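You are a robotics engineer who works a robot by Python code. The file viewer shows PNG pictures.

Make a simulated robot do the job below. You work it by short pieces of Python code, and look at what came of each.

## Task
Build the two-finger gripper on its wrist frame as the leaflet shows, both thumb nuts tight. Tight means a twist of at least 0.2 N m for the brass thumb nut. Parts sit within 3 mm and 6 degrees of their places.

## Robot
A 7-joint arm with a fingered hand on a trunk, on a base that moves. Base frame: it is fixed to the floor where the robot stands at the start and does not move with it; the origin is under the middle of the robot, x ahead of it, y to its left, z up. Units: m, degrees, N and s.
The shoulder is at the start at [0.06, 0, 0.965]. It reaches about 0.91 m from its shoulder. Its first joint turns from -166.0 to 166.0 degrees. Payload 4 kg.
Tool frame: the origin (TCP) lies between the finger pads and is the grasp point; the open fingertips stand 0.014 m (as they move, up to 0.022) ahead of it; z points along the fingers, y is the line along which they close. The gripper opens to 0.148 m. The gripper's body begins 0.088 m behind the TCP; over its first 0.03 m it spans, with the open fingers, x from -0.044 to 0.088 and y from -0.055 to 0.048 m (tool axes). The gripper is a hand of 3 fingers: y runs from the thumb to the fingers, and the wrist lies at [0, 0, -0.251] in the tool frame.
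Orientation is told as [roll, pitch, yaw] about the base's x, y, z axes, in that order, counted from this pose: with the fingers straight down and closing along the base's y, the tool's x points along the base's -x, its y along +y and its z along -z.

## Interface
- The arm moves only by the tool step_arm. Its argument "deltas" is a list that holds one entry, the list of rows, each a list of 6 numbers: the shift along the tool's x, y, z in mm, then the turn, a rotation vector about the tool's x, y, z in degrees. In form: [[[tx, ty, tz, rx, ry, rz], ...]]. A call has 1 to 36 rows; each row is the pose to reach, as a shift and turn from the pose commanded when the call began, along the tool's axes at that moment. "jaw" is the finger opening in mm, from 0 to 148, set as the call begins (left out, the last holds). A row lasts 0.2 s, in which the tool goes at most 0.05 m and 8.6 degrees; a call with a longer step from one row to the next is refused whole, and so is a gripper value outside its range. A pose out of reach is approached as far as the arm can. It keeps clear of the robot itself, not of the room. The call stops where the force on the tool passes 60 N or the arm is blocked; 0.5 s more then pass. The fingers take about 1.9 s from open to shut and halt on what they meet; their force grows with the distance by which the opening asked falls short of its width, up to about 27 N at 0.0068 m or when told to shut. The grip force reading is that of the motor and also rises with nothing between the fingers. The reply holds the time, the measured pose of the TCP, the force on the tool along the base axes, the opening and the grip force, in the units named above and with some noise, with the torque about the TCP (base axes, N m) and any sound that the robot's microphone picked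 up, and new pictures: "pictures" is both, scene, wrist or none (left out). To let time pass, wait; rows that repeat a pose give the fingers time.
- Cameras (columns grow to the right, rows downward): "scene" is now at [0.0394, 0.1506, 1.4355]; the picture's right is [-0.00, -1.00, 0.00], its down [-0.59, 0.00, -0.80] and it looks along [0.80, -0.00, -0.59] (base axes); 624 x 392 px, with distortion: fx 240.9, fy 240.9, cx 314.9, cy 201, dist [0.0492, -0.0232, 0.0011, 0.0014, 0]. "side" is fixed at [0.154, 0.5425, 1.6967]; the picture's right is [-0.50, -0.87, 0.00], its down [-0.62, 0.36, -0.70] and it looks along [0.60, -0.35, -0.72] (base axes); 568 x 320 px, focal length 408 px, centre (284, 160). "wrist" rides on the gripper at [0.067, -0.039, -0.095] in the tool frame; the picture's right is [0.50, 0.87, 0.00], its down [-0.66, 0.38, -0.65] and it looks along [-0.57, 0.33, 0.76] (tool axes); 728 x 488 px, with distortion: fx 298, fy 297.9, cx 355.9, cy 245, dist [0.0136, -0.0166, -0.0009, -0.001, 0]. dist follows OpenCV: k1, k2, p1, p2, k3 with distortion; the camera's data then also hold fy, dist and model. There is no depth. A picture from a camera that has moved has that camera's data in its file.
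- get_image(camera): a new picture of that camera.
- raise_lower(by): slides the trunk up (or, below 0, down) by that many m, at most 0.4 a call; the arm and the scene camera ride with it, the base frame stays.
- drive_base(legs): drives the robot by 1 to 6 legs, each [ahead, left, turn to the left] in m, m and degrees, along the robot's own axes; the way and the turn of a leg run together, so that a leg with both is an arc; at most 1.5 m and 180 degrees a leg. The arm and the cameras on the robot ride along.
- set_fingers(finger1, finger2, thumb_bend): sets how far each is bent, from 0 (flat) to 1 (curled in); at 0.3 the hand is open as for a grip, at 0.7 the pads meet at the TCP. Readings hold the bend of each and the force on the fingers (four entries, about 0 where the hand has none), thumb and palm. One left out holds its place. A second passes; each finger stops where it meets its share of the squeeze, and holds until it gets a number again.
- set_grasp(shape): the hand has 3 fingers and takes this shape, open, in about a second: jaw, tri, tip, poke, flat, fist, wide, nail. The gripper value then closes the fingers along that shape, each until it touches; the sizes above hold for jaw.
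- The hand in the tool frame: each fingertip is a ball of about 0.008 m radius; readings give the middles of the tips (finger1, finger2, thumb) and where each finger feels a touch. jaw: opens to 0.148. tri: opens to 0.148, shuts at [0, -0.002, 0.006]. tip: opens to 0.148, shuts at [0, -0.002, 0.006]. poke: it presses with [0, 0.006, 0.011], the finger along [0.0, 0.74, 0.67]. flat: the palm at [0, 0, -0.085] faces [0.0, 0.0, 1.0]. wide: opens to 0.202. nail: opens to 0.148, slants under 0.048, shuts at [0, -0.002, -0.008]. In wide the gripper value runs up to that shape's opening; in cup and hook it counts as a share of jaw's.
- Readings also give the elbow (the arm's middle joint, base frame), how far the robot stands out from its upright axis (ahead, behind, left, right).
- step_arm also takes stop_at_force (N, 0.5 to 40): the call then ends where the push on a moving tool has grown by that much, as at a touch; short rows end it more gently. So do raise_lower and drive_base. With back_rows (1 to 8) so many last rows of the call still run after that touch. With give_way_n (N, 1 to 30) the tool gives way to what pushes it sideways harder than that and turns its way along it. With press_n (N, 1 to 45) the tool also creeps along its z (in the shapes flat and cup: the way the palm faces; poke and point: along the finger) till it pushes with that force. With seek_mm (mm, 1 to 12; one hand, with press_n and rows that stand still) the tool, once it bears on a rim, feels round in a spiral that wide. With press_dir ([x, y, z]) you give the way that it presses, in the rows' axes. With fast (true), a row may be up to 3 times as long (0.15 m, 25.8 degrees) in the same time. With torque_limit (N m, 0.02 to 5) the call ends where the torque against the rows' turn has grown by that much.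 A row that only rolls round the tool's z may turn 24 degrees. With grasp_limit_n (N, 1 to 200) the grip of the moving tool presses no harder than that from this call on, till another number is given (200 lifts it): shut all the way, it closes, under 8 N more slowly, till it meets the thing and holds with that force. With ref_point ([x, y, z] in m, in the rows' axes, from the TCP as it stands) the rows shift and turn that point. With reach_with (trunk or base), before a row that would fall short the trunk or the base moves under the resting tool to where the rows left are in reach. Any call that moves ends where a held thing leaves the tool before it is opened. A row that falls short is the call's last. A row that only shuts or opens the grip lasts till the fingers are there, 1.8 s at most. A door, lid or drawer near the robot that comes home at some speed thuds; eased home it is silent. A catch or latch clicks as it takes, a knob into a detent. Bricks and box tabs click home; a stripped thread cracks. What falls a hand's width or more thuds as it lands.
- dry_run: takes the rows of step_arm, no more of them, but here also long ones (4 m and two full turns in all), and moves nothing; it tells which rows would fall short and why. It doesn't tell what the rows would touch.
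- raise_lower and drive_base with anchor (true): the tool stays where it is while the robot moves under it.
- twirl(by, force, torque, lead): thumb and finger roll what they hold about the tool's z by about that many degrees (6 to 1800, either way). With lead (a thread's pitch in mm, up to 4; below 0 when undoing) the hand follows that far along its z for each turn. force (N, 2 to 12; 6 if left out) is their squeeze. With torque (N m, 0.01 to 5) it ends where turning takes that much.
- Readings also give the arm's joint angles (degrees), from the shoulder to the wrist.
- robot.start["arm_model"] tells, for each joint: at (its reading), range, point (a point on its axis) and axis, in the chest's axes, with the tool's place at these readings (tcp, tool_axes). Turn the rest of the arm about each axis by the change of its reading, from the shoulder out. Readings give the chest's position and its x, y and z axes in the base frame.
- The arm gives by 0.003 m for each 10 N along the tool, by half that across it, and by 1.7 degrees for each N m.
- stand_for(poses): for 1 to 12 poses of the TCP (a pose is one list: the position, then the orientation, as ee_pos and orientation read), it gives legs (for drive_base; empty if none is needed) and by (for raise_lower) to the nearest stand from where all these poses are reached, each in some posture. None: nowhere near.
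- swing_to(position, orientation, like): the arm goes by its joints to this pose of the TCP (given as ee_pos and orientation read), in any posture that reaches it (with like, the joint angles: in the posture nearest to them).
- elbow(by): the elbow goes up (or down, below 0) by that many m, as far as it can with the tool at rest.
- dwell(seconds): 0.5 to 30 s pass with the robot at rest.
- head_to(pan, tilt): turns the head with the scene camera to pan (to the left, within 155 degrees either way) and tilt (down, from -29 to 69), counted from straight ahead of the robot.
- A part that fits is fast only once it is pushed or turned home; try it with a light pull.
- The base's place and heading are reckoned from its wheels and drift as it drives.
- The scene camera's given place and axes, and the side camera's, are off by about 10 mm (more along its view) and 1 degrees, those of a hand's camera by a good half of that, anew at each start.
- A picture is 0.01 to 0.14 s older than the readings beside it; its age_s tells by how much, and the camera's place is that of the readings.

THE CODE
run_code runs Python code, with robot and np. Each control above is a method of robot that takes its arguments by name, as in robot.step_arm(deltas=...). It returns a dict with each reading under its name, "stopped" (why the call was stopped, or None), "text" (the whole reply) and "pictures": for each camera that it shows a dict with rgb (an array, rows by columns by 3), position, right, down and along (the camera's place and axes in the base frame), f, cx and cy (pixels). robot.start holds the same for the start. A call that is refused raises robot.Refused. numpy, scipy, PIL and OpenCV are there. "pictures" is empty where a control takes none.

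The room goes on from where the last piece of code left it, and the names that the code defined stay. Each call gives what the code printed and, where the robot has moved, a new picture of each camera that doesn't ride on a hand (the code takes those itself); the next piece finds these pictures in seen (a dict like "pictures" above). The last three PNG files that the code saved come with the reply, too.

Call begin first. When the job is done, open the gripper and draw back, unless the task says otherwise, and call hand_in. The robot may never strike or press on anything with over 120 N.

Request:
begin()

```text
The code runs in /workdir/runs/start0.
time_s: 0.0
ee_pos: [0.3385, -0.2047, 1.0208]
orientation: [-0.1, 0.0, 0.0]
ft_force: [-0.2, -0.4, -0.5]
moment: [0.03, 0.02, 0.01]
grip_width: 0.1478
grip_force: 0.0
shape: jaw
bend: [0.3, 0.3, 0.3]
finger forces: [0.1, 0.0, 0.0, 0.0, 0.1, 0.0]
fingertips: [[0.0708, 0.041, 0.0064], [-0.0706, 0.0405, 0.0059], [-0.0004, -0.0818, 0.0061]]
joint angles: [14.8, -2.6, -20.8, 104.3, -1.0, 78.1, -125.4]
elbow: [0.0757, -0.0194, 1.3044]
trunk travel left (down, up): [-0.4, 0.19]
robot x, y, heading: [0.0028, -0.0015, 0.1]
stands out: [0.421, 0.285, 0.329, 0.296]
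chest position: [-0.0006, -0.0002, 0.9645]
chest axes: [[1.0, 0.0, 0.0], [0.0, 1.0, 0.0], [0.0, 0.0, 1.0]]
head pan, tilt: [-0.2, 36.5]
at 0 s; pictures: scene, side
```

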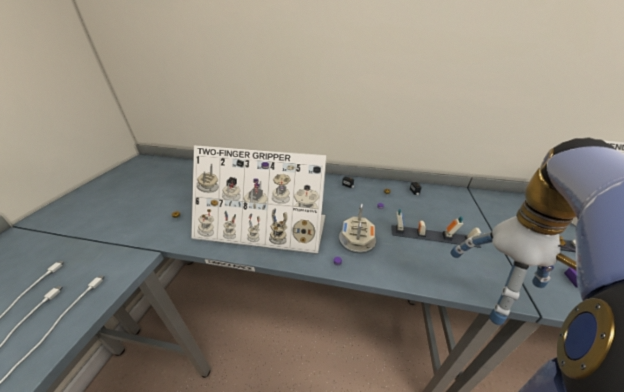

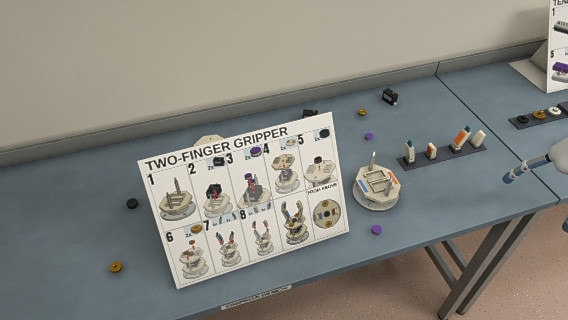

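```python
import numpy as np, cv2, os
from PIL import Image
print(os.getcwd())
for k,v in robot.start.items():
    if k!='pictures': print(k, v if k!='text' else '')
for k,v in robot.start['pictures'].items():
    print(k, {a:(b if a!='rgb' else b.shape) for a,b in v.items()})
def save(rgb,name,scale=1,box=None):
    im=Image.fromarray(np.asarray(rgb).astype(np.uint8))
    if box: im=im.crop(box)
    if scale!=1: im=im.resize((int(im.width*scale),int(im.height*scale)),Image.LANCZOS)
    im.save(name)
save(robot.start['pictures']['side']['rgb'],'a.png',4,(100,80,500,310))
save(robot.start['pictures']['scene']['rgb'],'b.png',4,(160,130,520,290))
r=robot.get_image(camera='wrist')
print({a:(b if a!='rgb' else b.shape) for a,b in r['pictures']['wrist'].items()})
save(r['pictures']['wrist']['rgb'],'c.png',2)
```

```text
/workdir/runs/start0
stopped None
text 
time_s 0.0
ee_pos [0.3385, -0.2047, 1.0208]
orientation [-0.1, 0.0, 0.0]
ft_force [-0.2, -0.4, -0.5]
moment [0.03, 0.02, 0.01]
grip_width 0.1478
grip_force 0.0
shape jaw
bend [0.3, 0.3, 0.3]
finger forces [0.1, 0.0, 0.0, 0.0, 0.1, 0.0]
fingertips [[0.0708, 0.041, 0.0064], [-0.0706, 0.0405, 0.0059], [-0.0004, -0.0818, 0.0061]]
joint angles [14.8, -2.6, -20.8, 104.3, -1.0, 78.1, -125.4]
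elbow [0.0757, -0.0194, 1.3044]
trunk travel left (down, up) [-0.4, 0.19]
robot x, y, heading [0.0028, -0.0015, 0.1]
stands out [0.421, 0.285, 0.329, 0.296]
chest position [-0.0006, -0.0002, 0.9645]
chest axes [[1.0, 0.0, 0.0], [0.0, 1.0, 0.0], [0.0, 0.0, 1.0]]
head pan, tilt [-0.2, 36.5]
arm_model {'at': [14.81, -2.63, -20.79, 104.33, -0.96, 78.13, -125.37], 'range': [[-164.0, 164.0], [-84.0, 118.0], [-147.0, 147.0], [2.0, 147.0], [-164.0, 164.0], [-115.0, 115.0], [-172.0, 172.0]], 'point': [[0.06, 0.0, -0.1617], [0.06, 0.0, 0.0002], [0.0555, 0.0012, 0.1011], [0.0747, -0.0173, 0.338], [0.1631, -0.0808, 0.3524], [0.3385, -0.2054, 0.3072], [0.3385, -0.2054, 0.2372]], 'axis': [[0.0, 0.0, -1.0], [0.2555, 0.9668, 0.0], [-0.0443, 0.0117, 0.9989], [0.5817, 0.8132, 0.0163], [0.7979, -0.5666, -0.2057], [0.579, 0.8153, 0.0], [0.0, -0.0001, -1.0]], 'slides': [False, False, False, False, False, False, False], 'tcp': [0.3385, -0.2054, 0.0565], 'tool_axes': [[-1.0, 0.0001, 0.0], [0.0001, 1.0, -0.0001], [0.0, -0.0001, -1.0]]}
scene {'position': array([0.0394, 0.1506, 1.4355]), 'right': array([-0.0039, -1.    ,  0.    ]), 'down': array([-0.5948,  0.0023, -0.8038]), 'along': array([ 0.8038, -0.0031, -0.5948]), 'f': 240.9, 'cx': 314.9, 'cy': 201.0, 'fy': 240.9, 'dist': array([ 0.0492, -0.0232,  0.0011,  0.0014,  0.    ]), 'model': 'radial', 'age_s': 0.022, 'rgb': (392, 624, 3)}
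wrist {'position': array([ 0.2706, -0.2451,  1.1157]), 'right': array([-4.993e-01,  8.664e-01,  2.000e-04]), 'down': array([0.6553, 0.3775, 0.6543]), 'along': array([ 0.5668,  0.3268, -0.7563]), 'f': 298.0, 'cx': 355.9, 'cy': 245.0, 'fy': 297.9, 'dist': array([ 0.0136, -0.0166, -0.0009, -0.001 ,  0.    ]), 'model': 'radial', 'age_s': 0.016, 'rgb': (488, 728, 3)}
side {'position': array([0.154 , 0.5425, 1.6967]), 'right': array([-0.5012, -0.8654,  0.    ]), 'down': array([-0.6214,  0.3599, -0.696 ]), 'along': array([ 0.6023, -0.3488, -0.7181]), 'f': 408.0, 'cx': 284.0, 'cy': 160.0, 'age_s': 0.098, 'rgb': (320, 568, 3)}
{'position': array([ 0.2706, -0.2451,  1.1157]), 'right': array([-4.993e-01,  8.664e-01,  2.000e-04]), 'down': array([0.6553, 0.3775, 0.6543]), 'along': array([ 0.5668,  0.3268, -0.7563]), 'f': 298.0, 'cx': 355.9, 'cy': 245.0, 'fy': 297.9, 'dist': array([ 0.0136, -0.0166, -0.0009, -0.001 ,  0.    ]), 'model': 'radial', 'age_s': 0.016, 'rgb': (488, 728, 3)}
at 0 s; pictures: a.png, b.png, c.png
```

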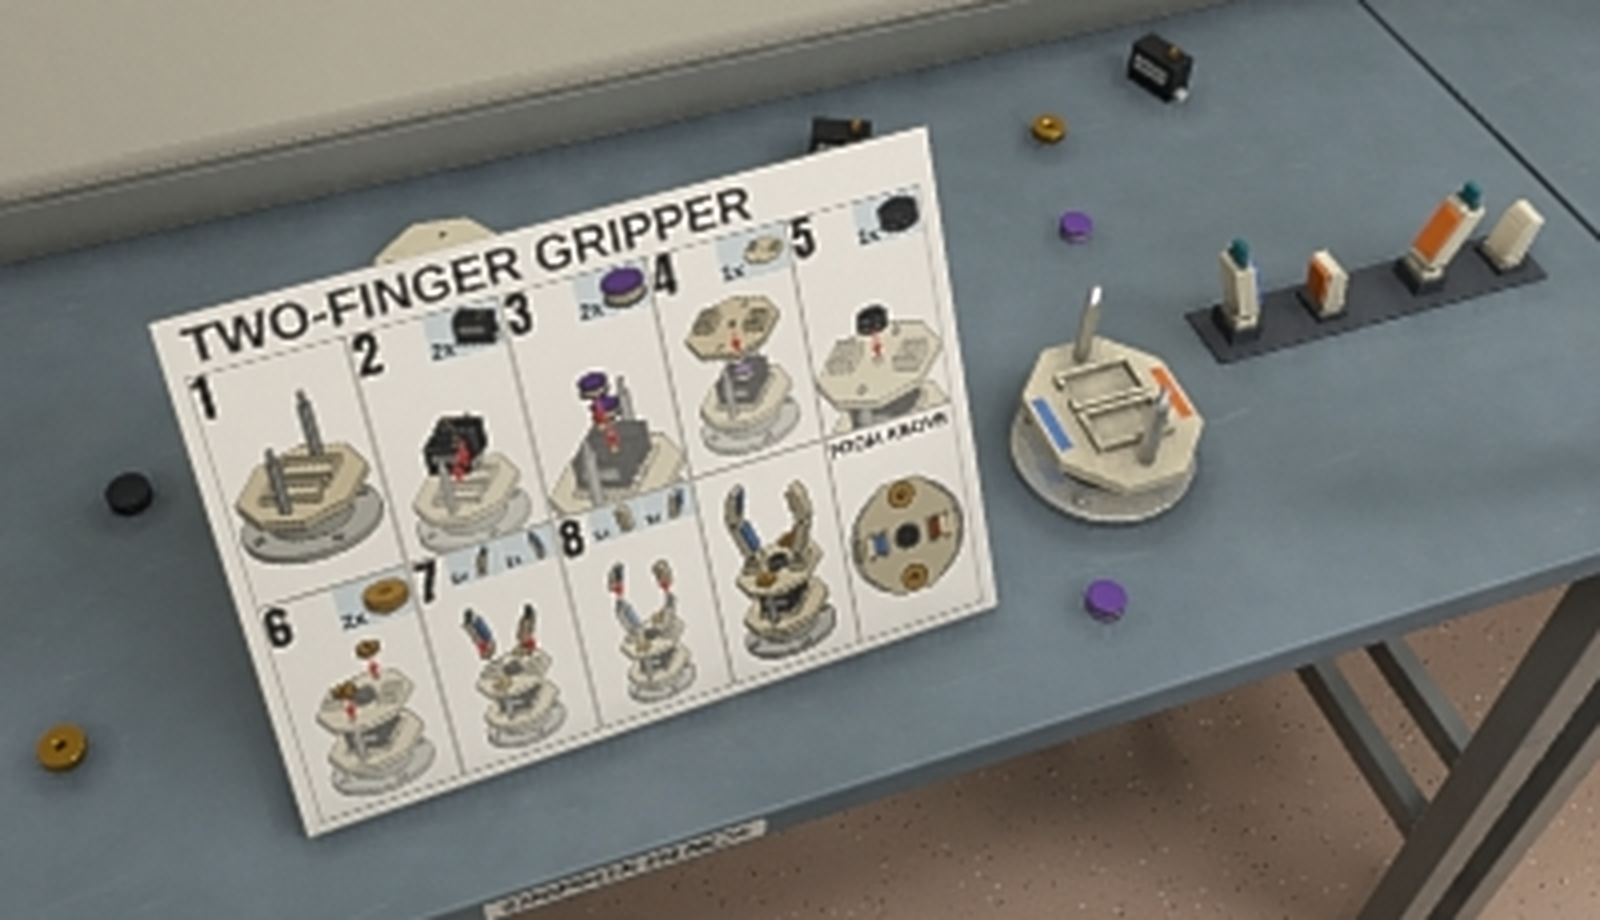

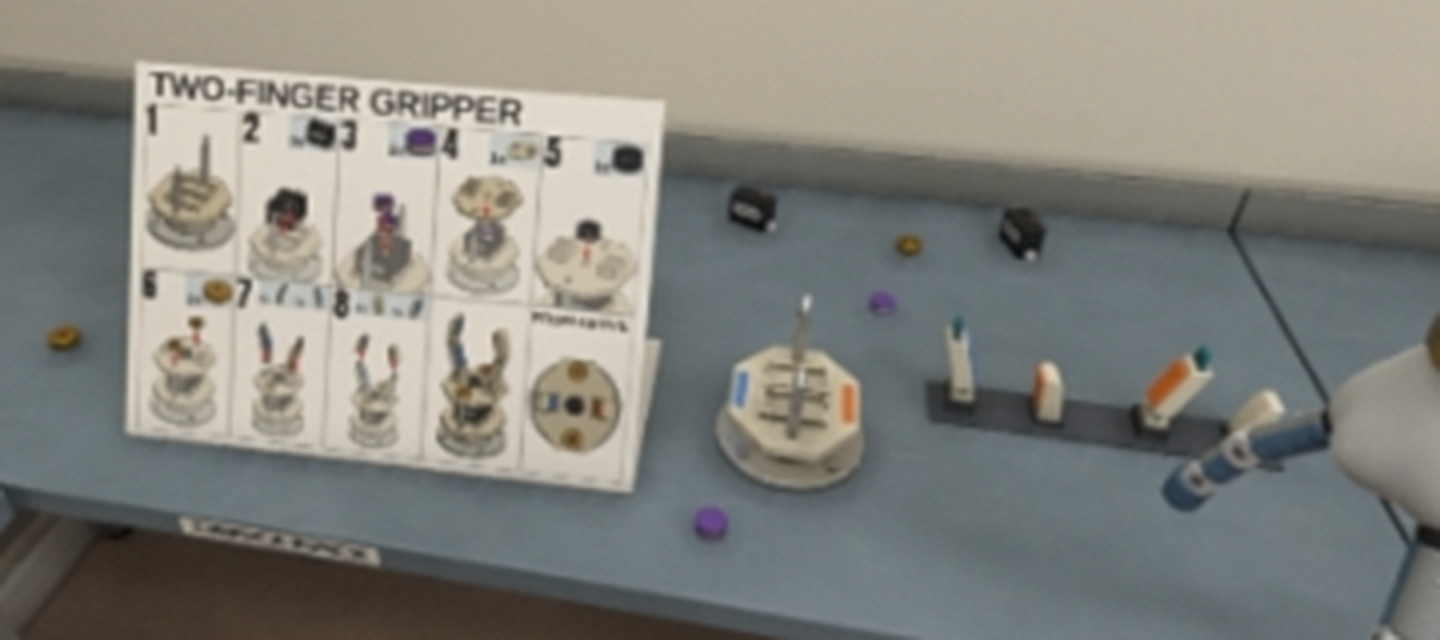

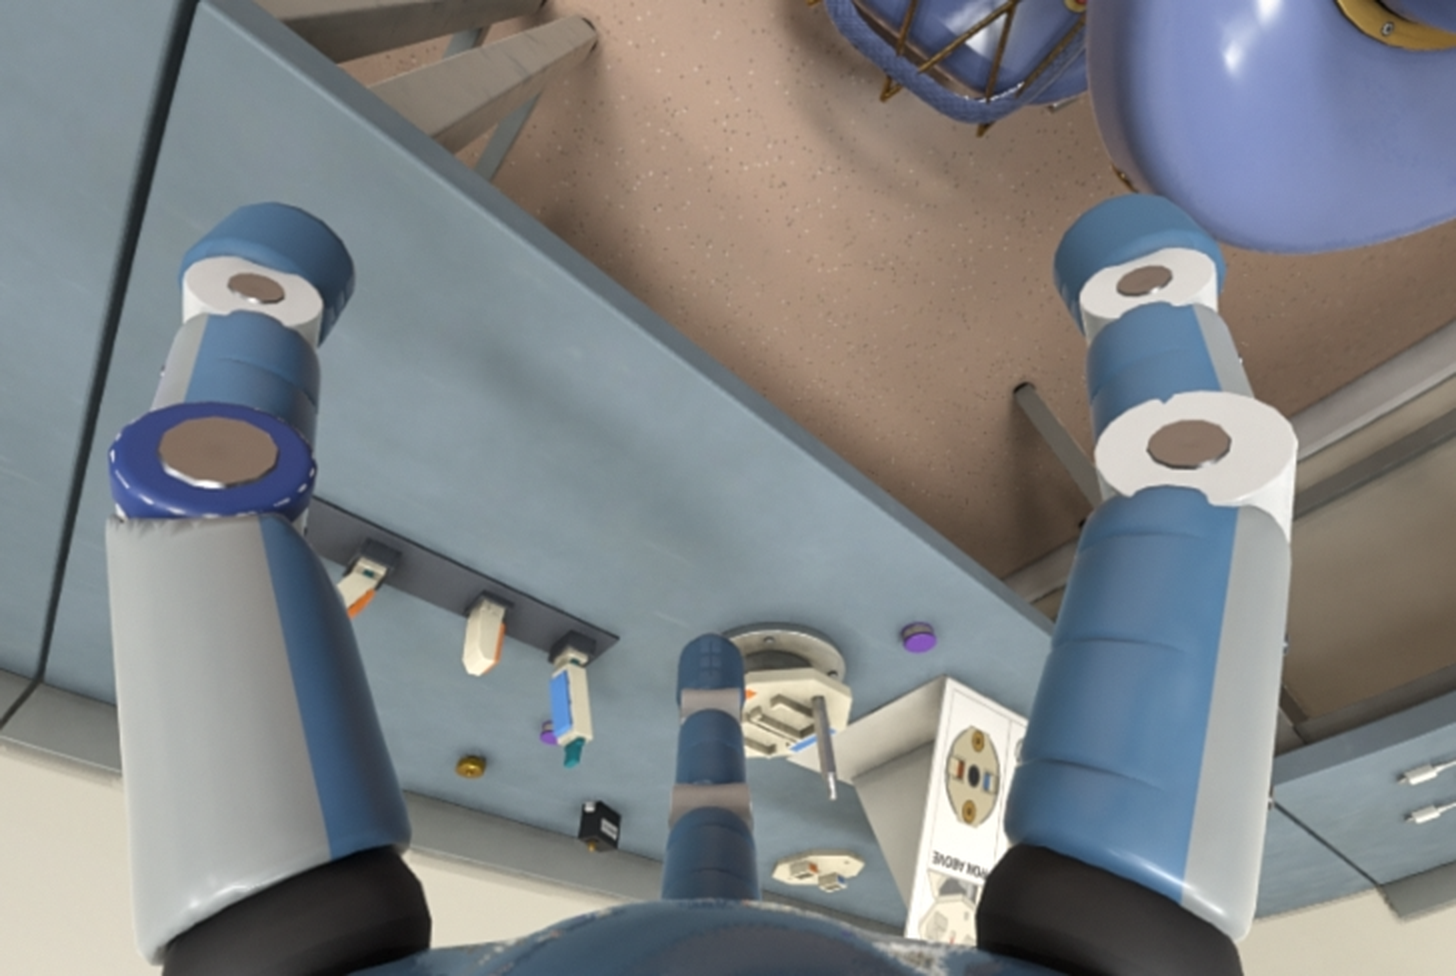

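```python
lib = r'''
import numpy as np, cv2, os, time, pickle
from PIL import Image, ImageDraw
from scipy.spatial.transform import Rotation as Rot
R0=np.diag([-1.,1.,-1.])
def ori2R(o): return Rot.from_euler('xyz',o,degrees=True).as_matrix()@R0
def R2ori(R): return Rot.from_matrix(R@R0.T).as_euler('xyz',degrees=True)
def save(rgb,name,scale=1,box=None):
    im=Image.fromarray(np.asarray(rgb).astype(np.uint8))
    if box: im=im.crop(box)
    if scale!=1: im=im.resize((int(im.width*scale),int(im.height*scale)),Image.LANCZOS)
    im.save(name)
def Kd(c):
    K=np.array([[c['f'],0,c['cx']],[0,c.get('fy',c['f']),c['cy']],[0,0,1.]])
    d=np.array(c.get('dist',np.zeros(5)),float)
    return K,d
def camR(c):
    M=np.array([c['right'],c['down'],c['along']],float).T
    U,_,Vt=np.linalg.svd(M); return U@Vt
def ray(c,uv):
    K,d=Kd(c)
    p=cv2.undistortPoints(np.array([[uv]],float),K,d)[0,0]
    v=camR(c)@np.array([p[0],p[1],1.]); return np.array(c['position'],float),v/np.linalg.norm(v)
def proj(c,P):
    K,d=Kd(c); P=np.atleast_2d(np.array(P,float))
    Q=(P-np.array(c['position']))@camR(c)
    return cv2.projectPoints(Q,np.zeros(3),np.zeros(3),K,d)[0][:,0]
def onz(c,uv,z):
    o,v=ray(c,uv); return o+v*(z-o[2])/v[2]
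def tri(obs):
    A=np.zeros((3,3));b=np.zeros(3);rs=[]
    for c,uv in obs:
        o,v=ray(c,uv);M=np.eye(3)-np.outer(v,v);A+=M;b+=M@o;rs.append((o,v))
    P=np.linalg.solve(A,b)
    return P,[round(float(np.linalg.norm(np.cross(P-o,v)))*1000,1) for o,v in rs]
'''
open('lib.py','w').write(lib); exec(lib)
np.set_printoptions(precision=4,suppress=True)
S=robot.start['pictures']; W=r['pictures']['wrist']
def sd(x,y): return (100+x/4-0.375,80+y/4-0.375)
def sc(x,y): return (160+x/4-0.375,130+y/4-0.375)
def wr(x,y): return (x/2-.25,y/2-.25)
pts={'purple1':[(S['side'],sd(1106,598)),(S['scene'],sc(711,521)),(W,wr(918,638))],
'nut1':[(S['side'],sd(1048,128)),(S['scene'],sc(908,243)),(W,wr(471,767))],
'servo1':[(S['scene'],sc(752,208)),(W,wr(600,825))],
'servo2':[(S['side'],sd(1160,65)),(S['scene'],sc(1022,232))],
'purple2':[(S['side'],sd(1075,225)),(S['scene'],sc(882,301))],
'nut2':[(S['side'],sd(62,745)),(S['scene'],sc(63,336))],
'post_far':[(S['side'],sd(1097,288)),(S['scene'],sc(807,298))],
'post_near':[(S['side'],sd(1166,388)),(S['scene'],sc(803,370)),(W,wr(833,797))],
'leafTL':[(S['side'],sd(150,323)),(S['scene'],sc(137,62))],
'leafTR':[(S['side'],sd(926,127)),(S['scene'],sc(665,101))],
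'leafBL':[(S['side'],sd(309,836)),(S['scene'],sc(126,433))],
'leafBR':[(S['side'],sd(997,604)),(S['scene'],sc(632,491)),(W,wr(946,678))],
'tealblue':[(S['side'],sd(1240,243)),(S['scene'],sc(958,318)),(W,wr(572,763))],
}
for k,o in pts.items(): print(k,*tri(o))
```

```text
purple1 [0.5243 0.0726 0.8594] [16.1, 9.0, 9.9]
nut1 [ 0.8944 -0.1626  0.8641] [19.3, 7.0, 12.5]
servo1 [0.9543 0.0026 0.8608] [4.3, 4.3]
servo2 [ 0.9094 -0.2878  0.8755] [13.8, 13.8]
purple2 [ 0.7969 -0.1149  0.8684] [12.6, 12.6]
nut2 [0.7237 0.6403 0.888 ] [12.8, 12.8]
post_far [ 0.6626 -0.0075  0.9729] [11.1, 11.1]
post_near [0.5744 0.0101 0.9673] [15.8, 6.5, 10.0]
leafTL [0.7573 0.5189 1.1314] [9.5, 9.5]
leafTR [0.7006 0.1105 1.1256] [8.8, 8.8]
leafBL [0.6099 0.5412 0.8799] [12.5, 12.5]
leafBR [0.555  0.1318 0.858 ] [15.9, 9.1, 9.7]
tealblue [ 0.6641 -0.1327  0.9439] [16.6, 5.8, 11.3]
at 0 s; pictures: none, as the robot has not moved
```

```python
lib2 = r'''
ST={'last':None,'n':0}
PICS={}
def upd(r):
    if r.get('ee_pos') is not None: ST['last']=r
    return r
def pose():
    r=ST['last']; return np.array(r['ee_pos'],float),ori2R(r['orientation'])
def brief(r,tag=''):
    ks=['time_s','ee_pos','orientation','ft_force','moment','grip_width','grip_force','stopped']
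    print(tag,' '.join(f"{k}={r.get(k)}" for k in ks), *[f"{k}={r[k]}" for k in r if 'sound' in k or 'heard' in k])
def rows_to(p,R,p0=None,R0_=None,step=0.04,ang=7.5,ease=True):
    if p0 is None: p0,R0_=pose()
    d=R0_.T@(np.array(p)-p0); rv=Rot.from_matrix(R0_.T@R).as_rotvec(degrees=True)
    n=int(max(1,np.ceil(np.linalg.norm(d)/step),np.ceil(np.linalg.norm(rv)/ang)))
    return [list(map(float,np.r_[d*1000*i/n,rv*i/n])) for i in range(1,n+1)]
def go(p,R=None,step=0.035,ang=7.0,v=True,**kw):
    p=np.array(p,float)
    if R is None: R=pose()[1]
    for it in range(6):
        rows=rows_to(p,R,step=step,ang=ang)
        r=upd(robot.step_arm(deltas=[rows[:36]],**kw))
        if r['stopped'] or len(rows)<=36: break
    if v or r['stopped']: brief(r,'go')
    return r
def snap(name=None,cam='wrist'):
    r=robot.get_image(camera=cam); c=dict(r['pictures'][cam])
    if r.get('ee_pos') is not None: upd(r)
    c['ee']=pose()
    if name: PICS[name]=c; pickle.dump(c,open(f'pic_{name}.pkl','wb'))
    return c
def down(yaw): return ori2R([0,0,yaw])
'''
open('lib2.py','w').write(lib2); exec(lib2)
upd(robot.start)
print(r.keys()); print(r['text'])
for uv in [(162,255),(300,283),(420,304),(537,320)]: print(onz(S['scene'],uv,0.85))
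for uv in [(138,155),(350,176),(465,188)]: print(onz(S['scene'],uv,0.85))
r1=upd(robot.head_to(pan=0,tilt=68)); save(r1['pictures']['scene']['rgb'],'a.png',2); PICS['down0']=r1['pictures']['scene']
r1=upd(robot.head_to(pan=60,tilt=50)); save(r1['pictures']['scene']['rgb'],'b.png',2)
r1=upd(robot.head_to(pan=-50,tilt=45)); save(r1['pictures']['scene']['rgb'],'c.png',2)
r1=upd(robot.head_to(pan=0,tilt=40))
```

```text
dict_keys(['stopped', 'text', 'taken', 'pictures'])
taken
[0.5517 0.623  0.85  ]
[0.4467 0.1907 0.85  ]
[ 0.3862 -0.1198  0.85  ]
[ 0.3476 -0.385   0.85  ]
[1.252  1.0994 0.85  ]
[ 1.0294 -0.0197  0.85  ]
[ 0.9235 -0.5024  0.85  ]
at 7 s; pictures: scene, side, a.png, b.png, c.png
```

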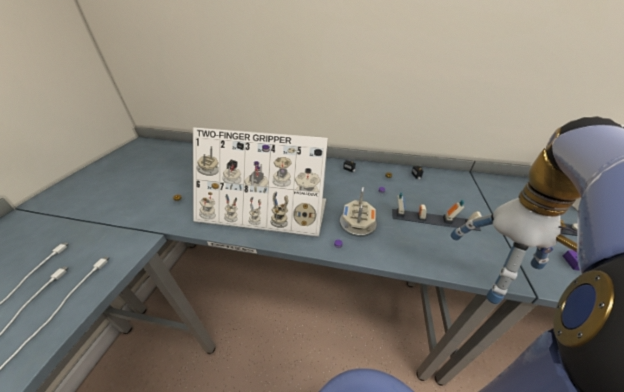

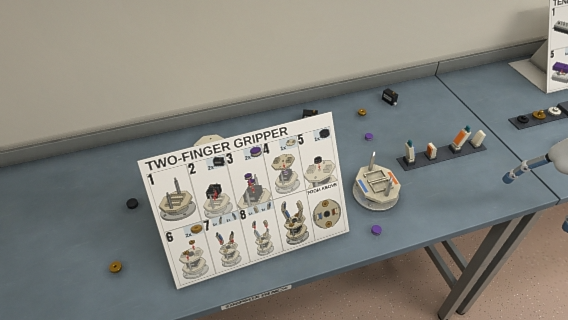

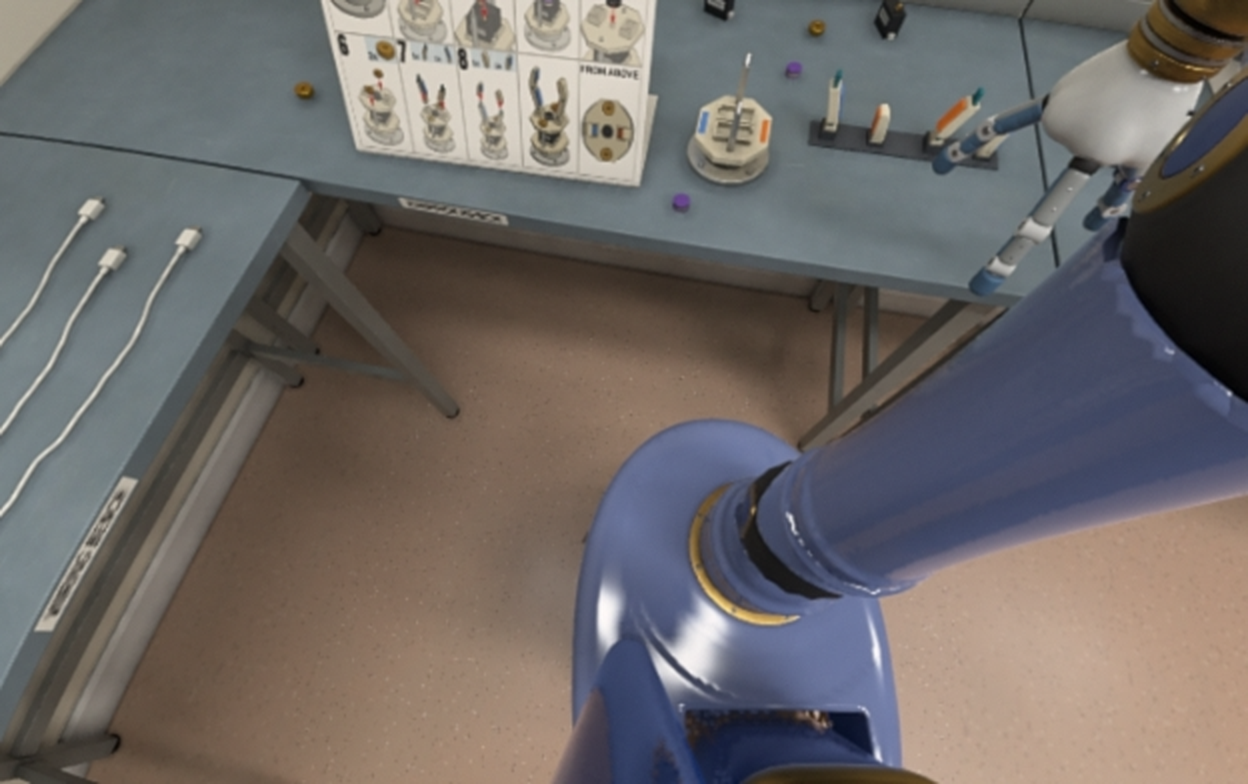

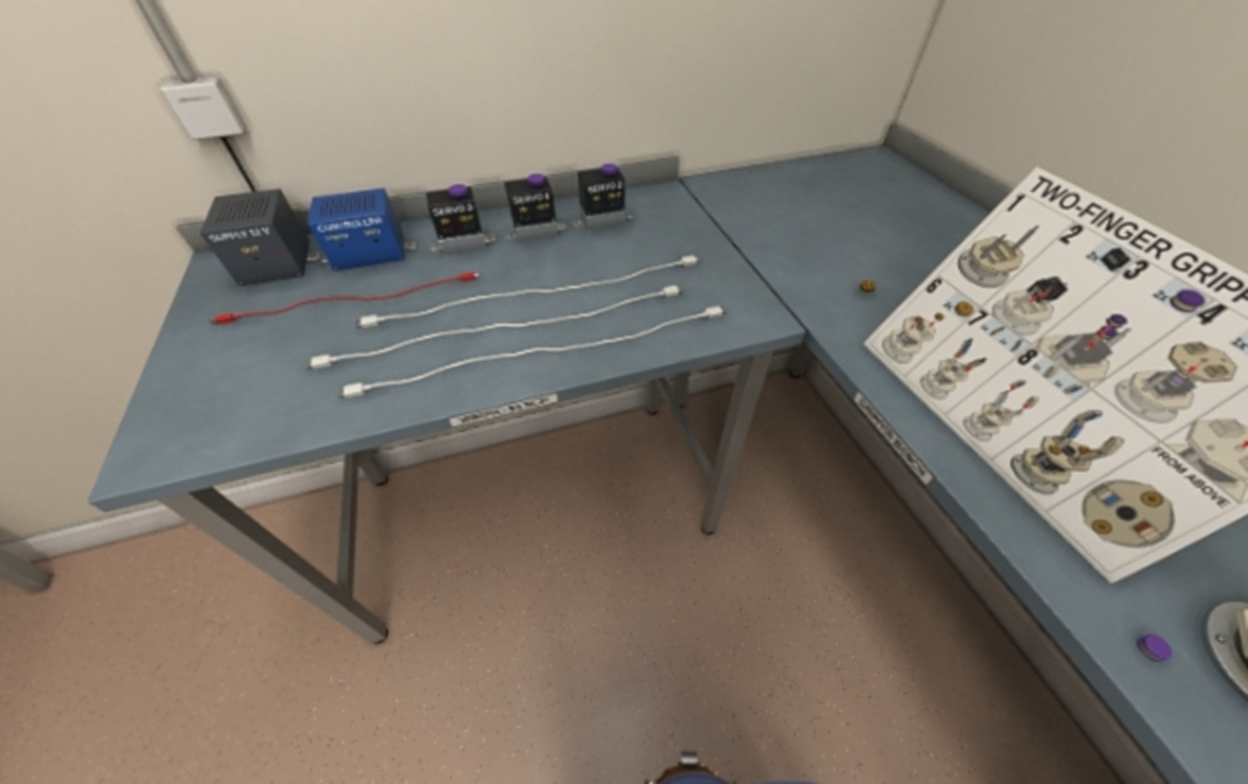

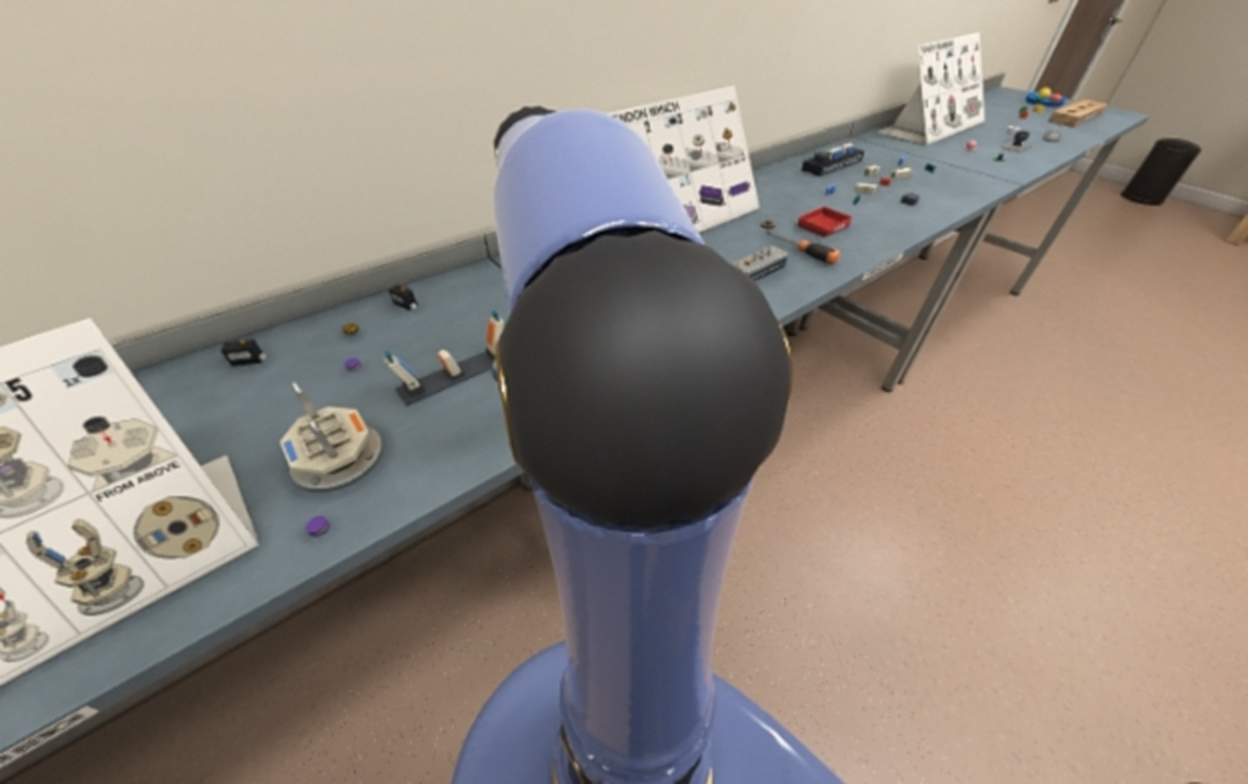

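```python
lib3=r'''
def cam_pose_for(cpos,along,downv):
    a=np.array(along,float);a/=np.linalg.norm(a)
    d=np.array(downv,float);d-=a*(d@a);d/=np.linalg.norm(d)
    Rc=np.c_[np.cross(d,a),d,a]
    R=Rc@RCT.T
    return np.array(cpos)-R@PCT,R
def dry(p,R):
    p0,Rr=pose()
    row=list(map(float,np.r_[Rr.T@(np.array(p)-p0)*1000,Rot.from_matrix(Rr.T@R).as_rotvec(degrees=True)]))
    return robot.dry_run(deltas=[[row]])['text']
'''
open('lib3.py','w').write(lib3); exec(lib3)
Rt=ori2R(robot.start['orientation'])
RCT=Rt.T@camR(W); PCT=np.array([0.067,-0.039,-0.095])
print(RCT, Rt.T@(W['position']-np.array(robot.start['ee_pos'])))
TL,TR,BL,BR=[tri(pts[k])[0] for k in ['leafTL','leafTR','leafBL','leafBR']]
u=(TR-TL+BR-BL);u[2]=0;u/=np.linalg.norm(u); v=(TL-BL+TR-BR);v-=u*(u@v);v/=np.linalg.norm(v); n=np.cross(u,v); C=(TL+TR+BL+BR)/4
print(u,v,n,C)
p,R=cam_pose_for(C+n*0.32,-n,v); print(p,R2ori(R)); print(dry(p,R))
print(robot.stand_for(poses=[[0.95,0,0.87,0,0,0],[0.91,-0.29,0.87,0,0,0],[0.62,0,0.95,0,0,0],[0.52,0.07,0.86,0,0,0]])['text'])
```

```text
[[ 0.4993 -0.6553 -0.5668]
 [ 0.8664  0.3764  0.3281]
 [-0.0017 -0.6549  0.7557]] [ 0.0679 -0.0406 -0.0948]
[-0.1352 -0.9908  0.    ] [ 0.491  -0.067   0.8686] [-0.8606  0.1175  0.4956] [0.6557 0.3256 0.9987]
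[0.484  0.3492 1.0934] [  9.8788 -16.7554 -39.2022]
every row is in reach
fingertips at the last pose, as now bent (base frame): [[0.457, 0.424, 1.076], [0.563, 0.338, 1.116], [0.438, 0.283, 1.076]]
legs: [[0.375, 0.0, 0.0]]
by: -0.1
at 7 s; pictures: scene, side
```

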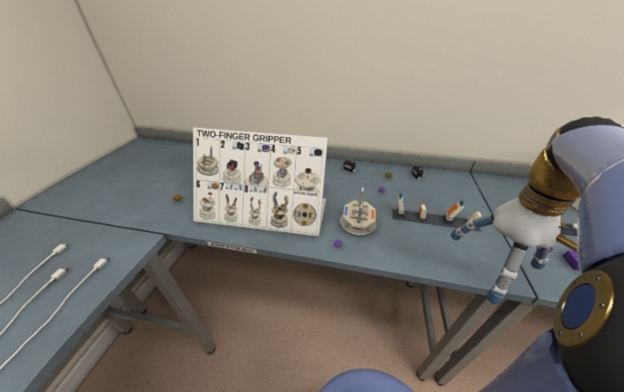

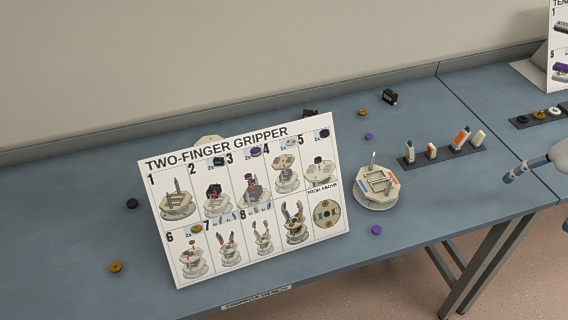

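```python
go([0.38,0.05,1.10],ori2R([5,-8,-20]))
go(p,R)
c=snap('leaf0'); save(c['rgb'][::-1,::-1],'a.png',2)
print(ST['last']['joint angles'],ST['last']['stands out'])
```

```text
go time_s=9.0 ee_pos=[0.3793, 0.0507, 1.103] orientation=[4.7, -7.9, -20.0] ft_force=[0.2, -0.1, 0.1] moment=[0.01, 0.03, 0.03] grip_width=0.1478 grip_force=0.0 stopped=None
go time_s=11.5 ee_pos=[0.4838, 0.3485, 1.0918] orientation=[10.1, -16.6, -39.2] ft_force=[0.4, 0.0, -0.1] moment=[0.03, 0.02, 0.0] grip_width=0.1478 grip_force=0.1 stopped=None
[-30.2, 27.4, 28.5, 57.4, -29.7, 88.4, 1.0] [0.574, 0.285, 0.434, 0.261]
at 11 s; pictures: scene, side, a.png
```

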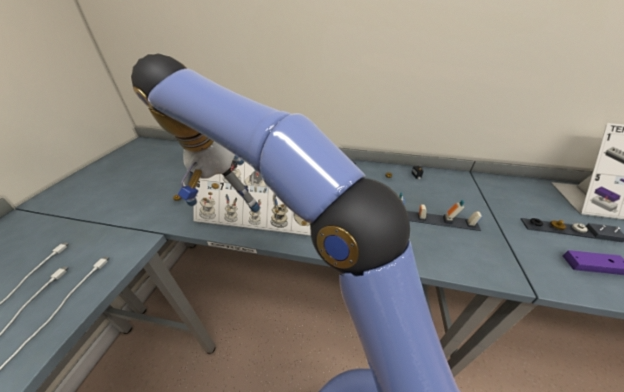

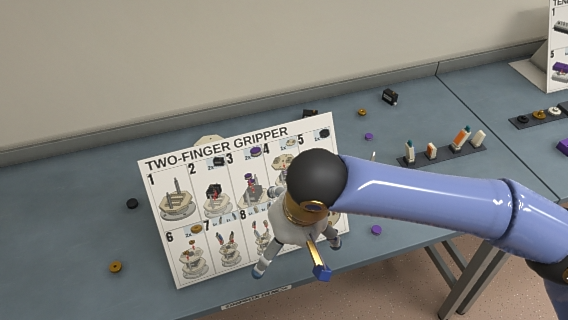

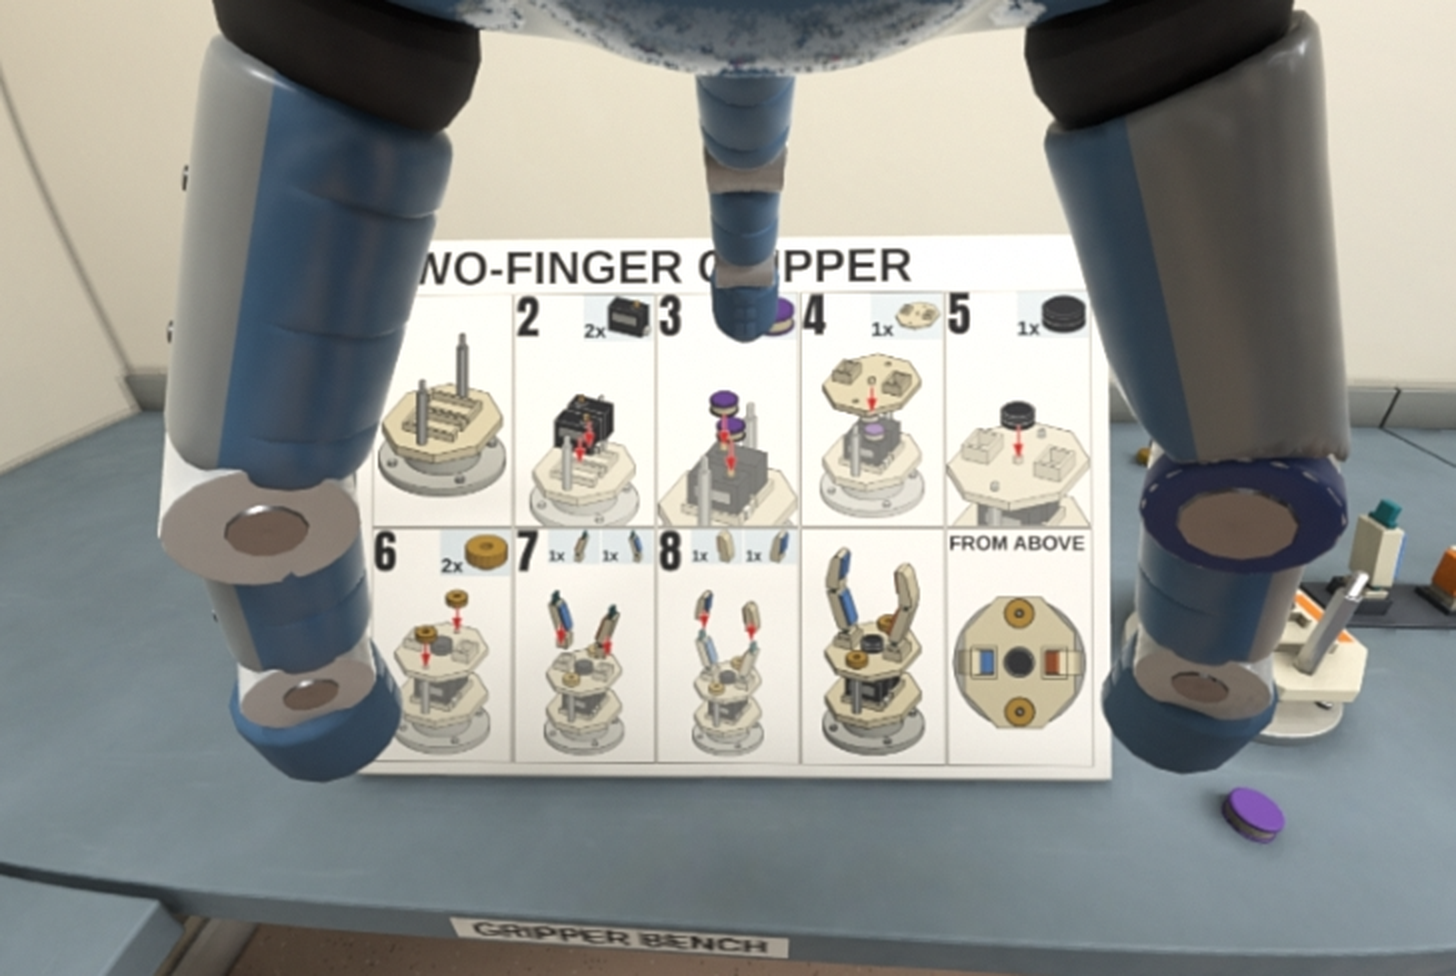

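```python
c=PICS['leaf0']
def fl(x,y): return (727-(x/2-.25),487-(y/2-.25))
def onplane(c,uv,C,n):
    o,d=ray(c,uv); return o+d*((C-o)@n)/(d@n)
for nm,xy in dict(BR=(1112,779),p2=(585,440),p3=(728,440),p4=(872,440),p7=(585,640),p8=(728,640),p9=(872,640)).items():
    P=onplane(c,fl(*xy),C,n); print(nm,P,(P-C)@u,(P-C)@v)
print(tri([(c,fl(1112,779)),(W,wr(946,678))]))
t=np.radians(20)
al=-n*np.cos(t)+v*np.sin(t)
def leafview(a,b,dist=0.205):
    p,R=cam_pose_for(C+u*a+v*b+n*dist,al,v); print(dry(p,R)); go(p,R); return snap()
def rect(c,a0,a1,b0,b1,s=6000):
    A,B=np.meshgrid(np.arange(a0,a1,1/s),np.arange(b1,b0,-1/s))
    P=C+A[...,None]*u+B[...,None]*v
    uv=proj(c,P.reshape(-1,3)).reshape(A.shape+(2,)).astype(np.float32)
    return cv2.remap(np.ascontiguousarray(c['rgb']),uv[...,0],uv[...,1],cv2.INTER_CUBIC)
c1=leafview(-0.04,0.03); PICS['leaf1']=c1
save(c1['rgb'][::-1,::-1],'a.png',2)
save(rect(c1,-0.14,0.06,-0.02,0.13,7000),'b.png')
```

```text
BR [0.5508 0.1411 0.8603] 0.19700620290786533 -0.15934563026606932
p2 [0.6782 0.4073 1.0184] -0.08404021367453095 0.02268455363806398
p3 [0.6677 0.3313 1.0182] -0.007279965512587186 0.022393107443781698
p4 [0.6571 0.2549 1.0179] 0.06983606511520325 0.02209935631272977
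p7 [0.6255 0.4149 0.9252] -0.08440086580314982 -0.08462697503343694
p8 [0.615  0.3389 0.925 ] -0.007666564874453429 -0.08487561074279977
p9 [0.6046 0.2625 0.9249] 0.06941868803129704 -0.0849927894169638
(array([0.5532, 0.1355, 0.8504]), [3.0, 3.0])
every row is in reach
fingertips at the last pose, as now bent (base frame): [[0.601, 0.445, 1.074], [0.686, 0.361, 1.152], [0.582, 0.304, 1.074]]
go time_s=12.7 ee_pos=[0.6188, 0.3686, 1.104] orientation=[22.3, -33.6, -44.8] ft_force=[-1.3, 0.9, 0.6] moment=[-0.01, -0.01, 0.0] grip_width=0.1478 grip_force=0.1 stopped=None
at 13 s; pictures: scene, side, a.png, b.png
```

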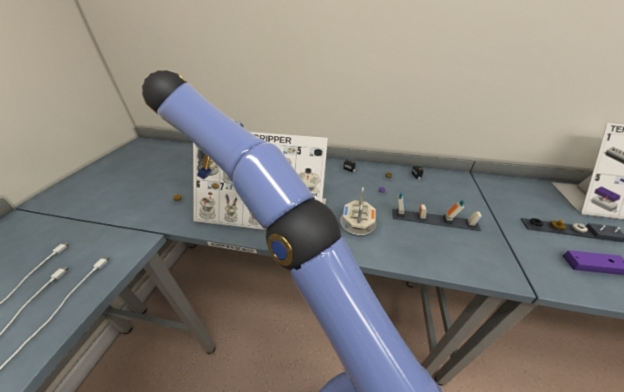

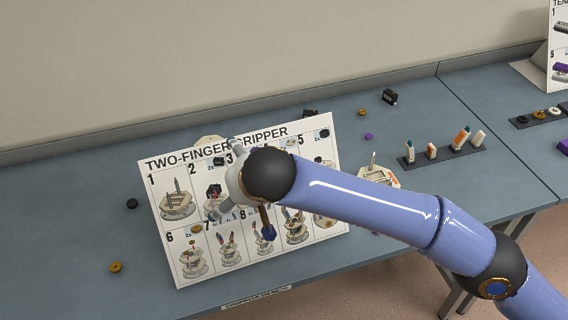

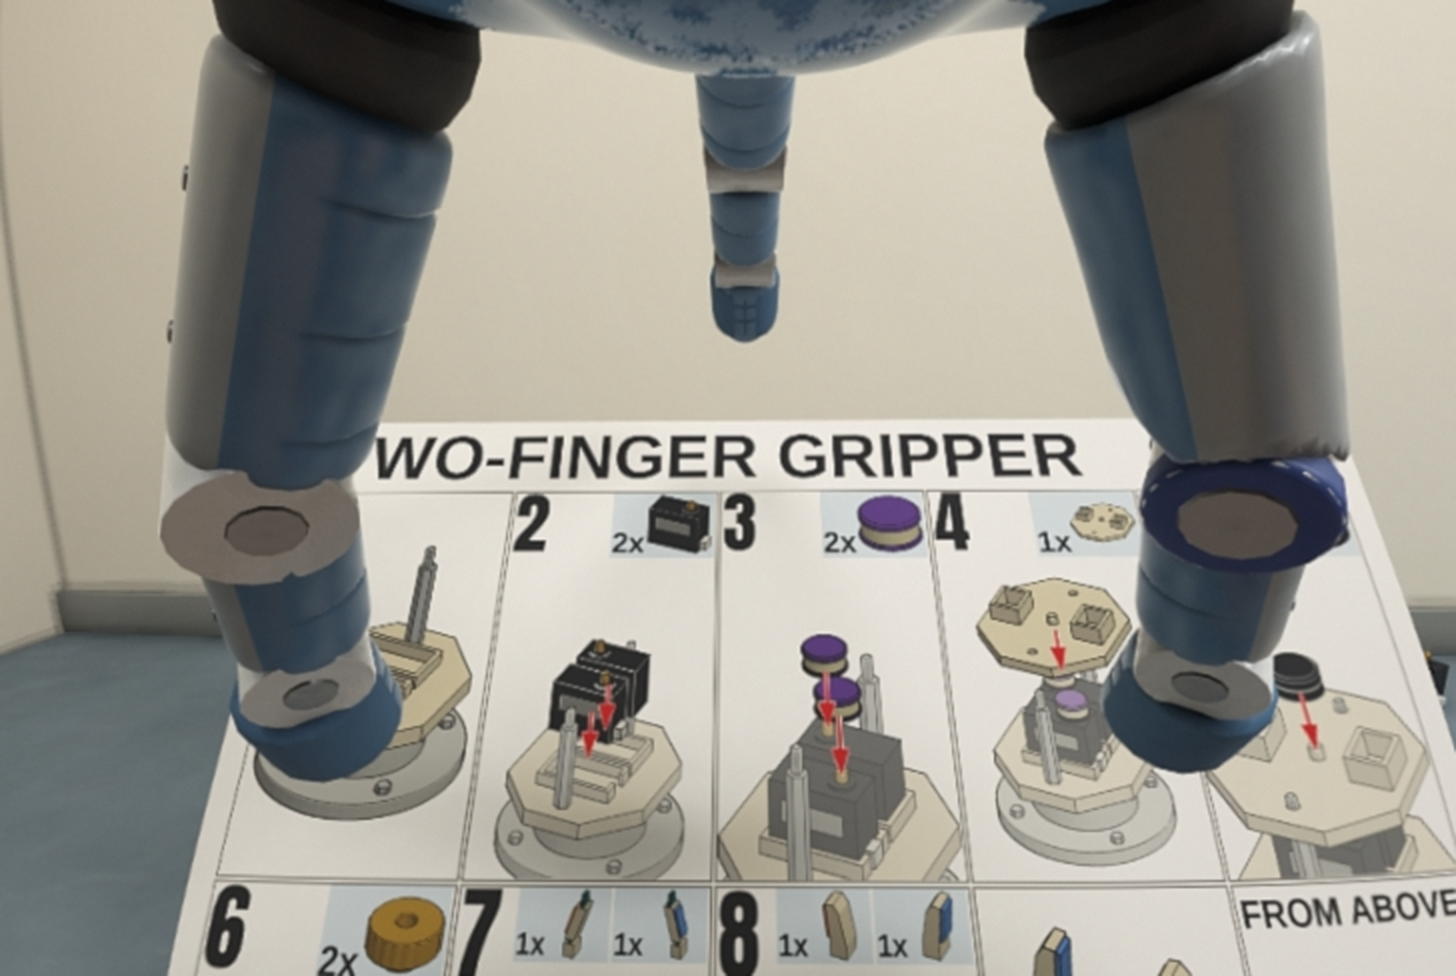

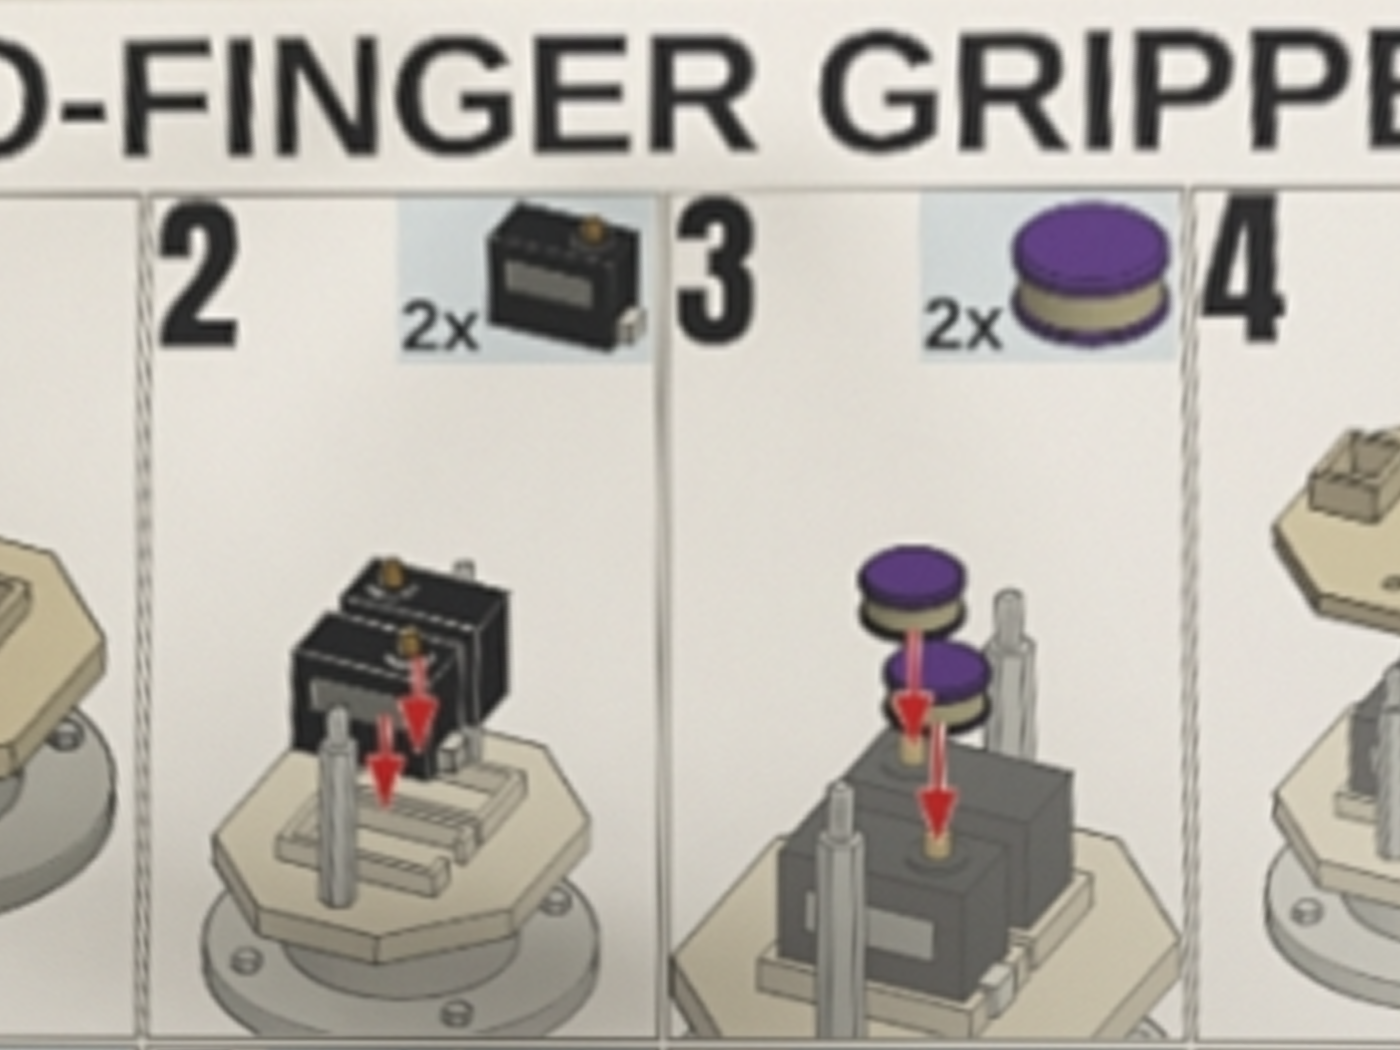

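```python
c2=leafview(0.115,0.02,0.20); PICS['leaf2']=c2
save(rect(c2,0.02,0.2,-0.03,0.11,7500),'a.png')
c3=leafview(0.115,-0.075,0.20); PICS['leaf3']=c3
save(rect(c3,0.02,0.2,-0.155,-0.015,7500),'b.png')
c4=leafview(-0.05,-0.075,0.20); PICS['leaf4']=c4
save(rect(c4,-0.17,0.04,-0.155,-0.015,7000),'c.png')
```

```text
every row is in reach
fingertips at the last pose, as now bent (base frame): [[0.58, 0.294, 1.06], [0.665, 0.211, 1.138], [0.561, 0.153, 1.06]]
go time_s=14.1 ee_pos=[0.5999, 0.22, 1.0894] orientation=[22.4, -33.4, -44.4] ft_force=[-0.1, 1.1, 0.8] moment=[-0.01, -0.01, -0.01] grip_width=0.1478 grip_force=0.1 stopped=None
every row is in reach
fingertips at the last pose, as now bent (base frame): [[0.53, 0.298, 0.979], [0.615, 0.215, 1.057], [0.511, 0.157, 0.979]]
go time_s=15.1 ee_pos=[0.5499, 0.2225, 1.0084] orientation=[22.3, -33.6, -44.4] ft_force=[-0.1, -0.2, 0.6] moment=[0.03, 0.0, -0.03] grip_width=0.1478 grip_force=0.1 stopped=None
every row is in reach
fingertips at the last pose, as now bent (base frame): [[0.553, 0.463, 0.98], [0.638, 0.379, 1.057], [0.534, 0.322, 0.98]]
go time_s=16.6 ee_pos=[0.5726, 0.3873, 1.0107] orientation=[22.0, -33.1, -44.7] ft_force=[0.3, -0.7, -0.5] moment=[0.0, 0.0, 0.02] grip_width=0.1478 grip_force=0.1 stopped=None
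at 17 s; pictures: scene, side, a.png, b.png, c.png
```

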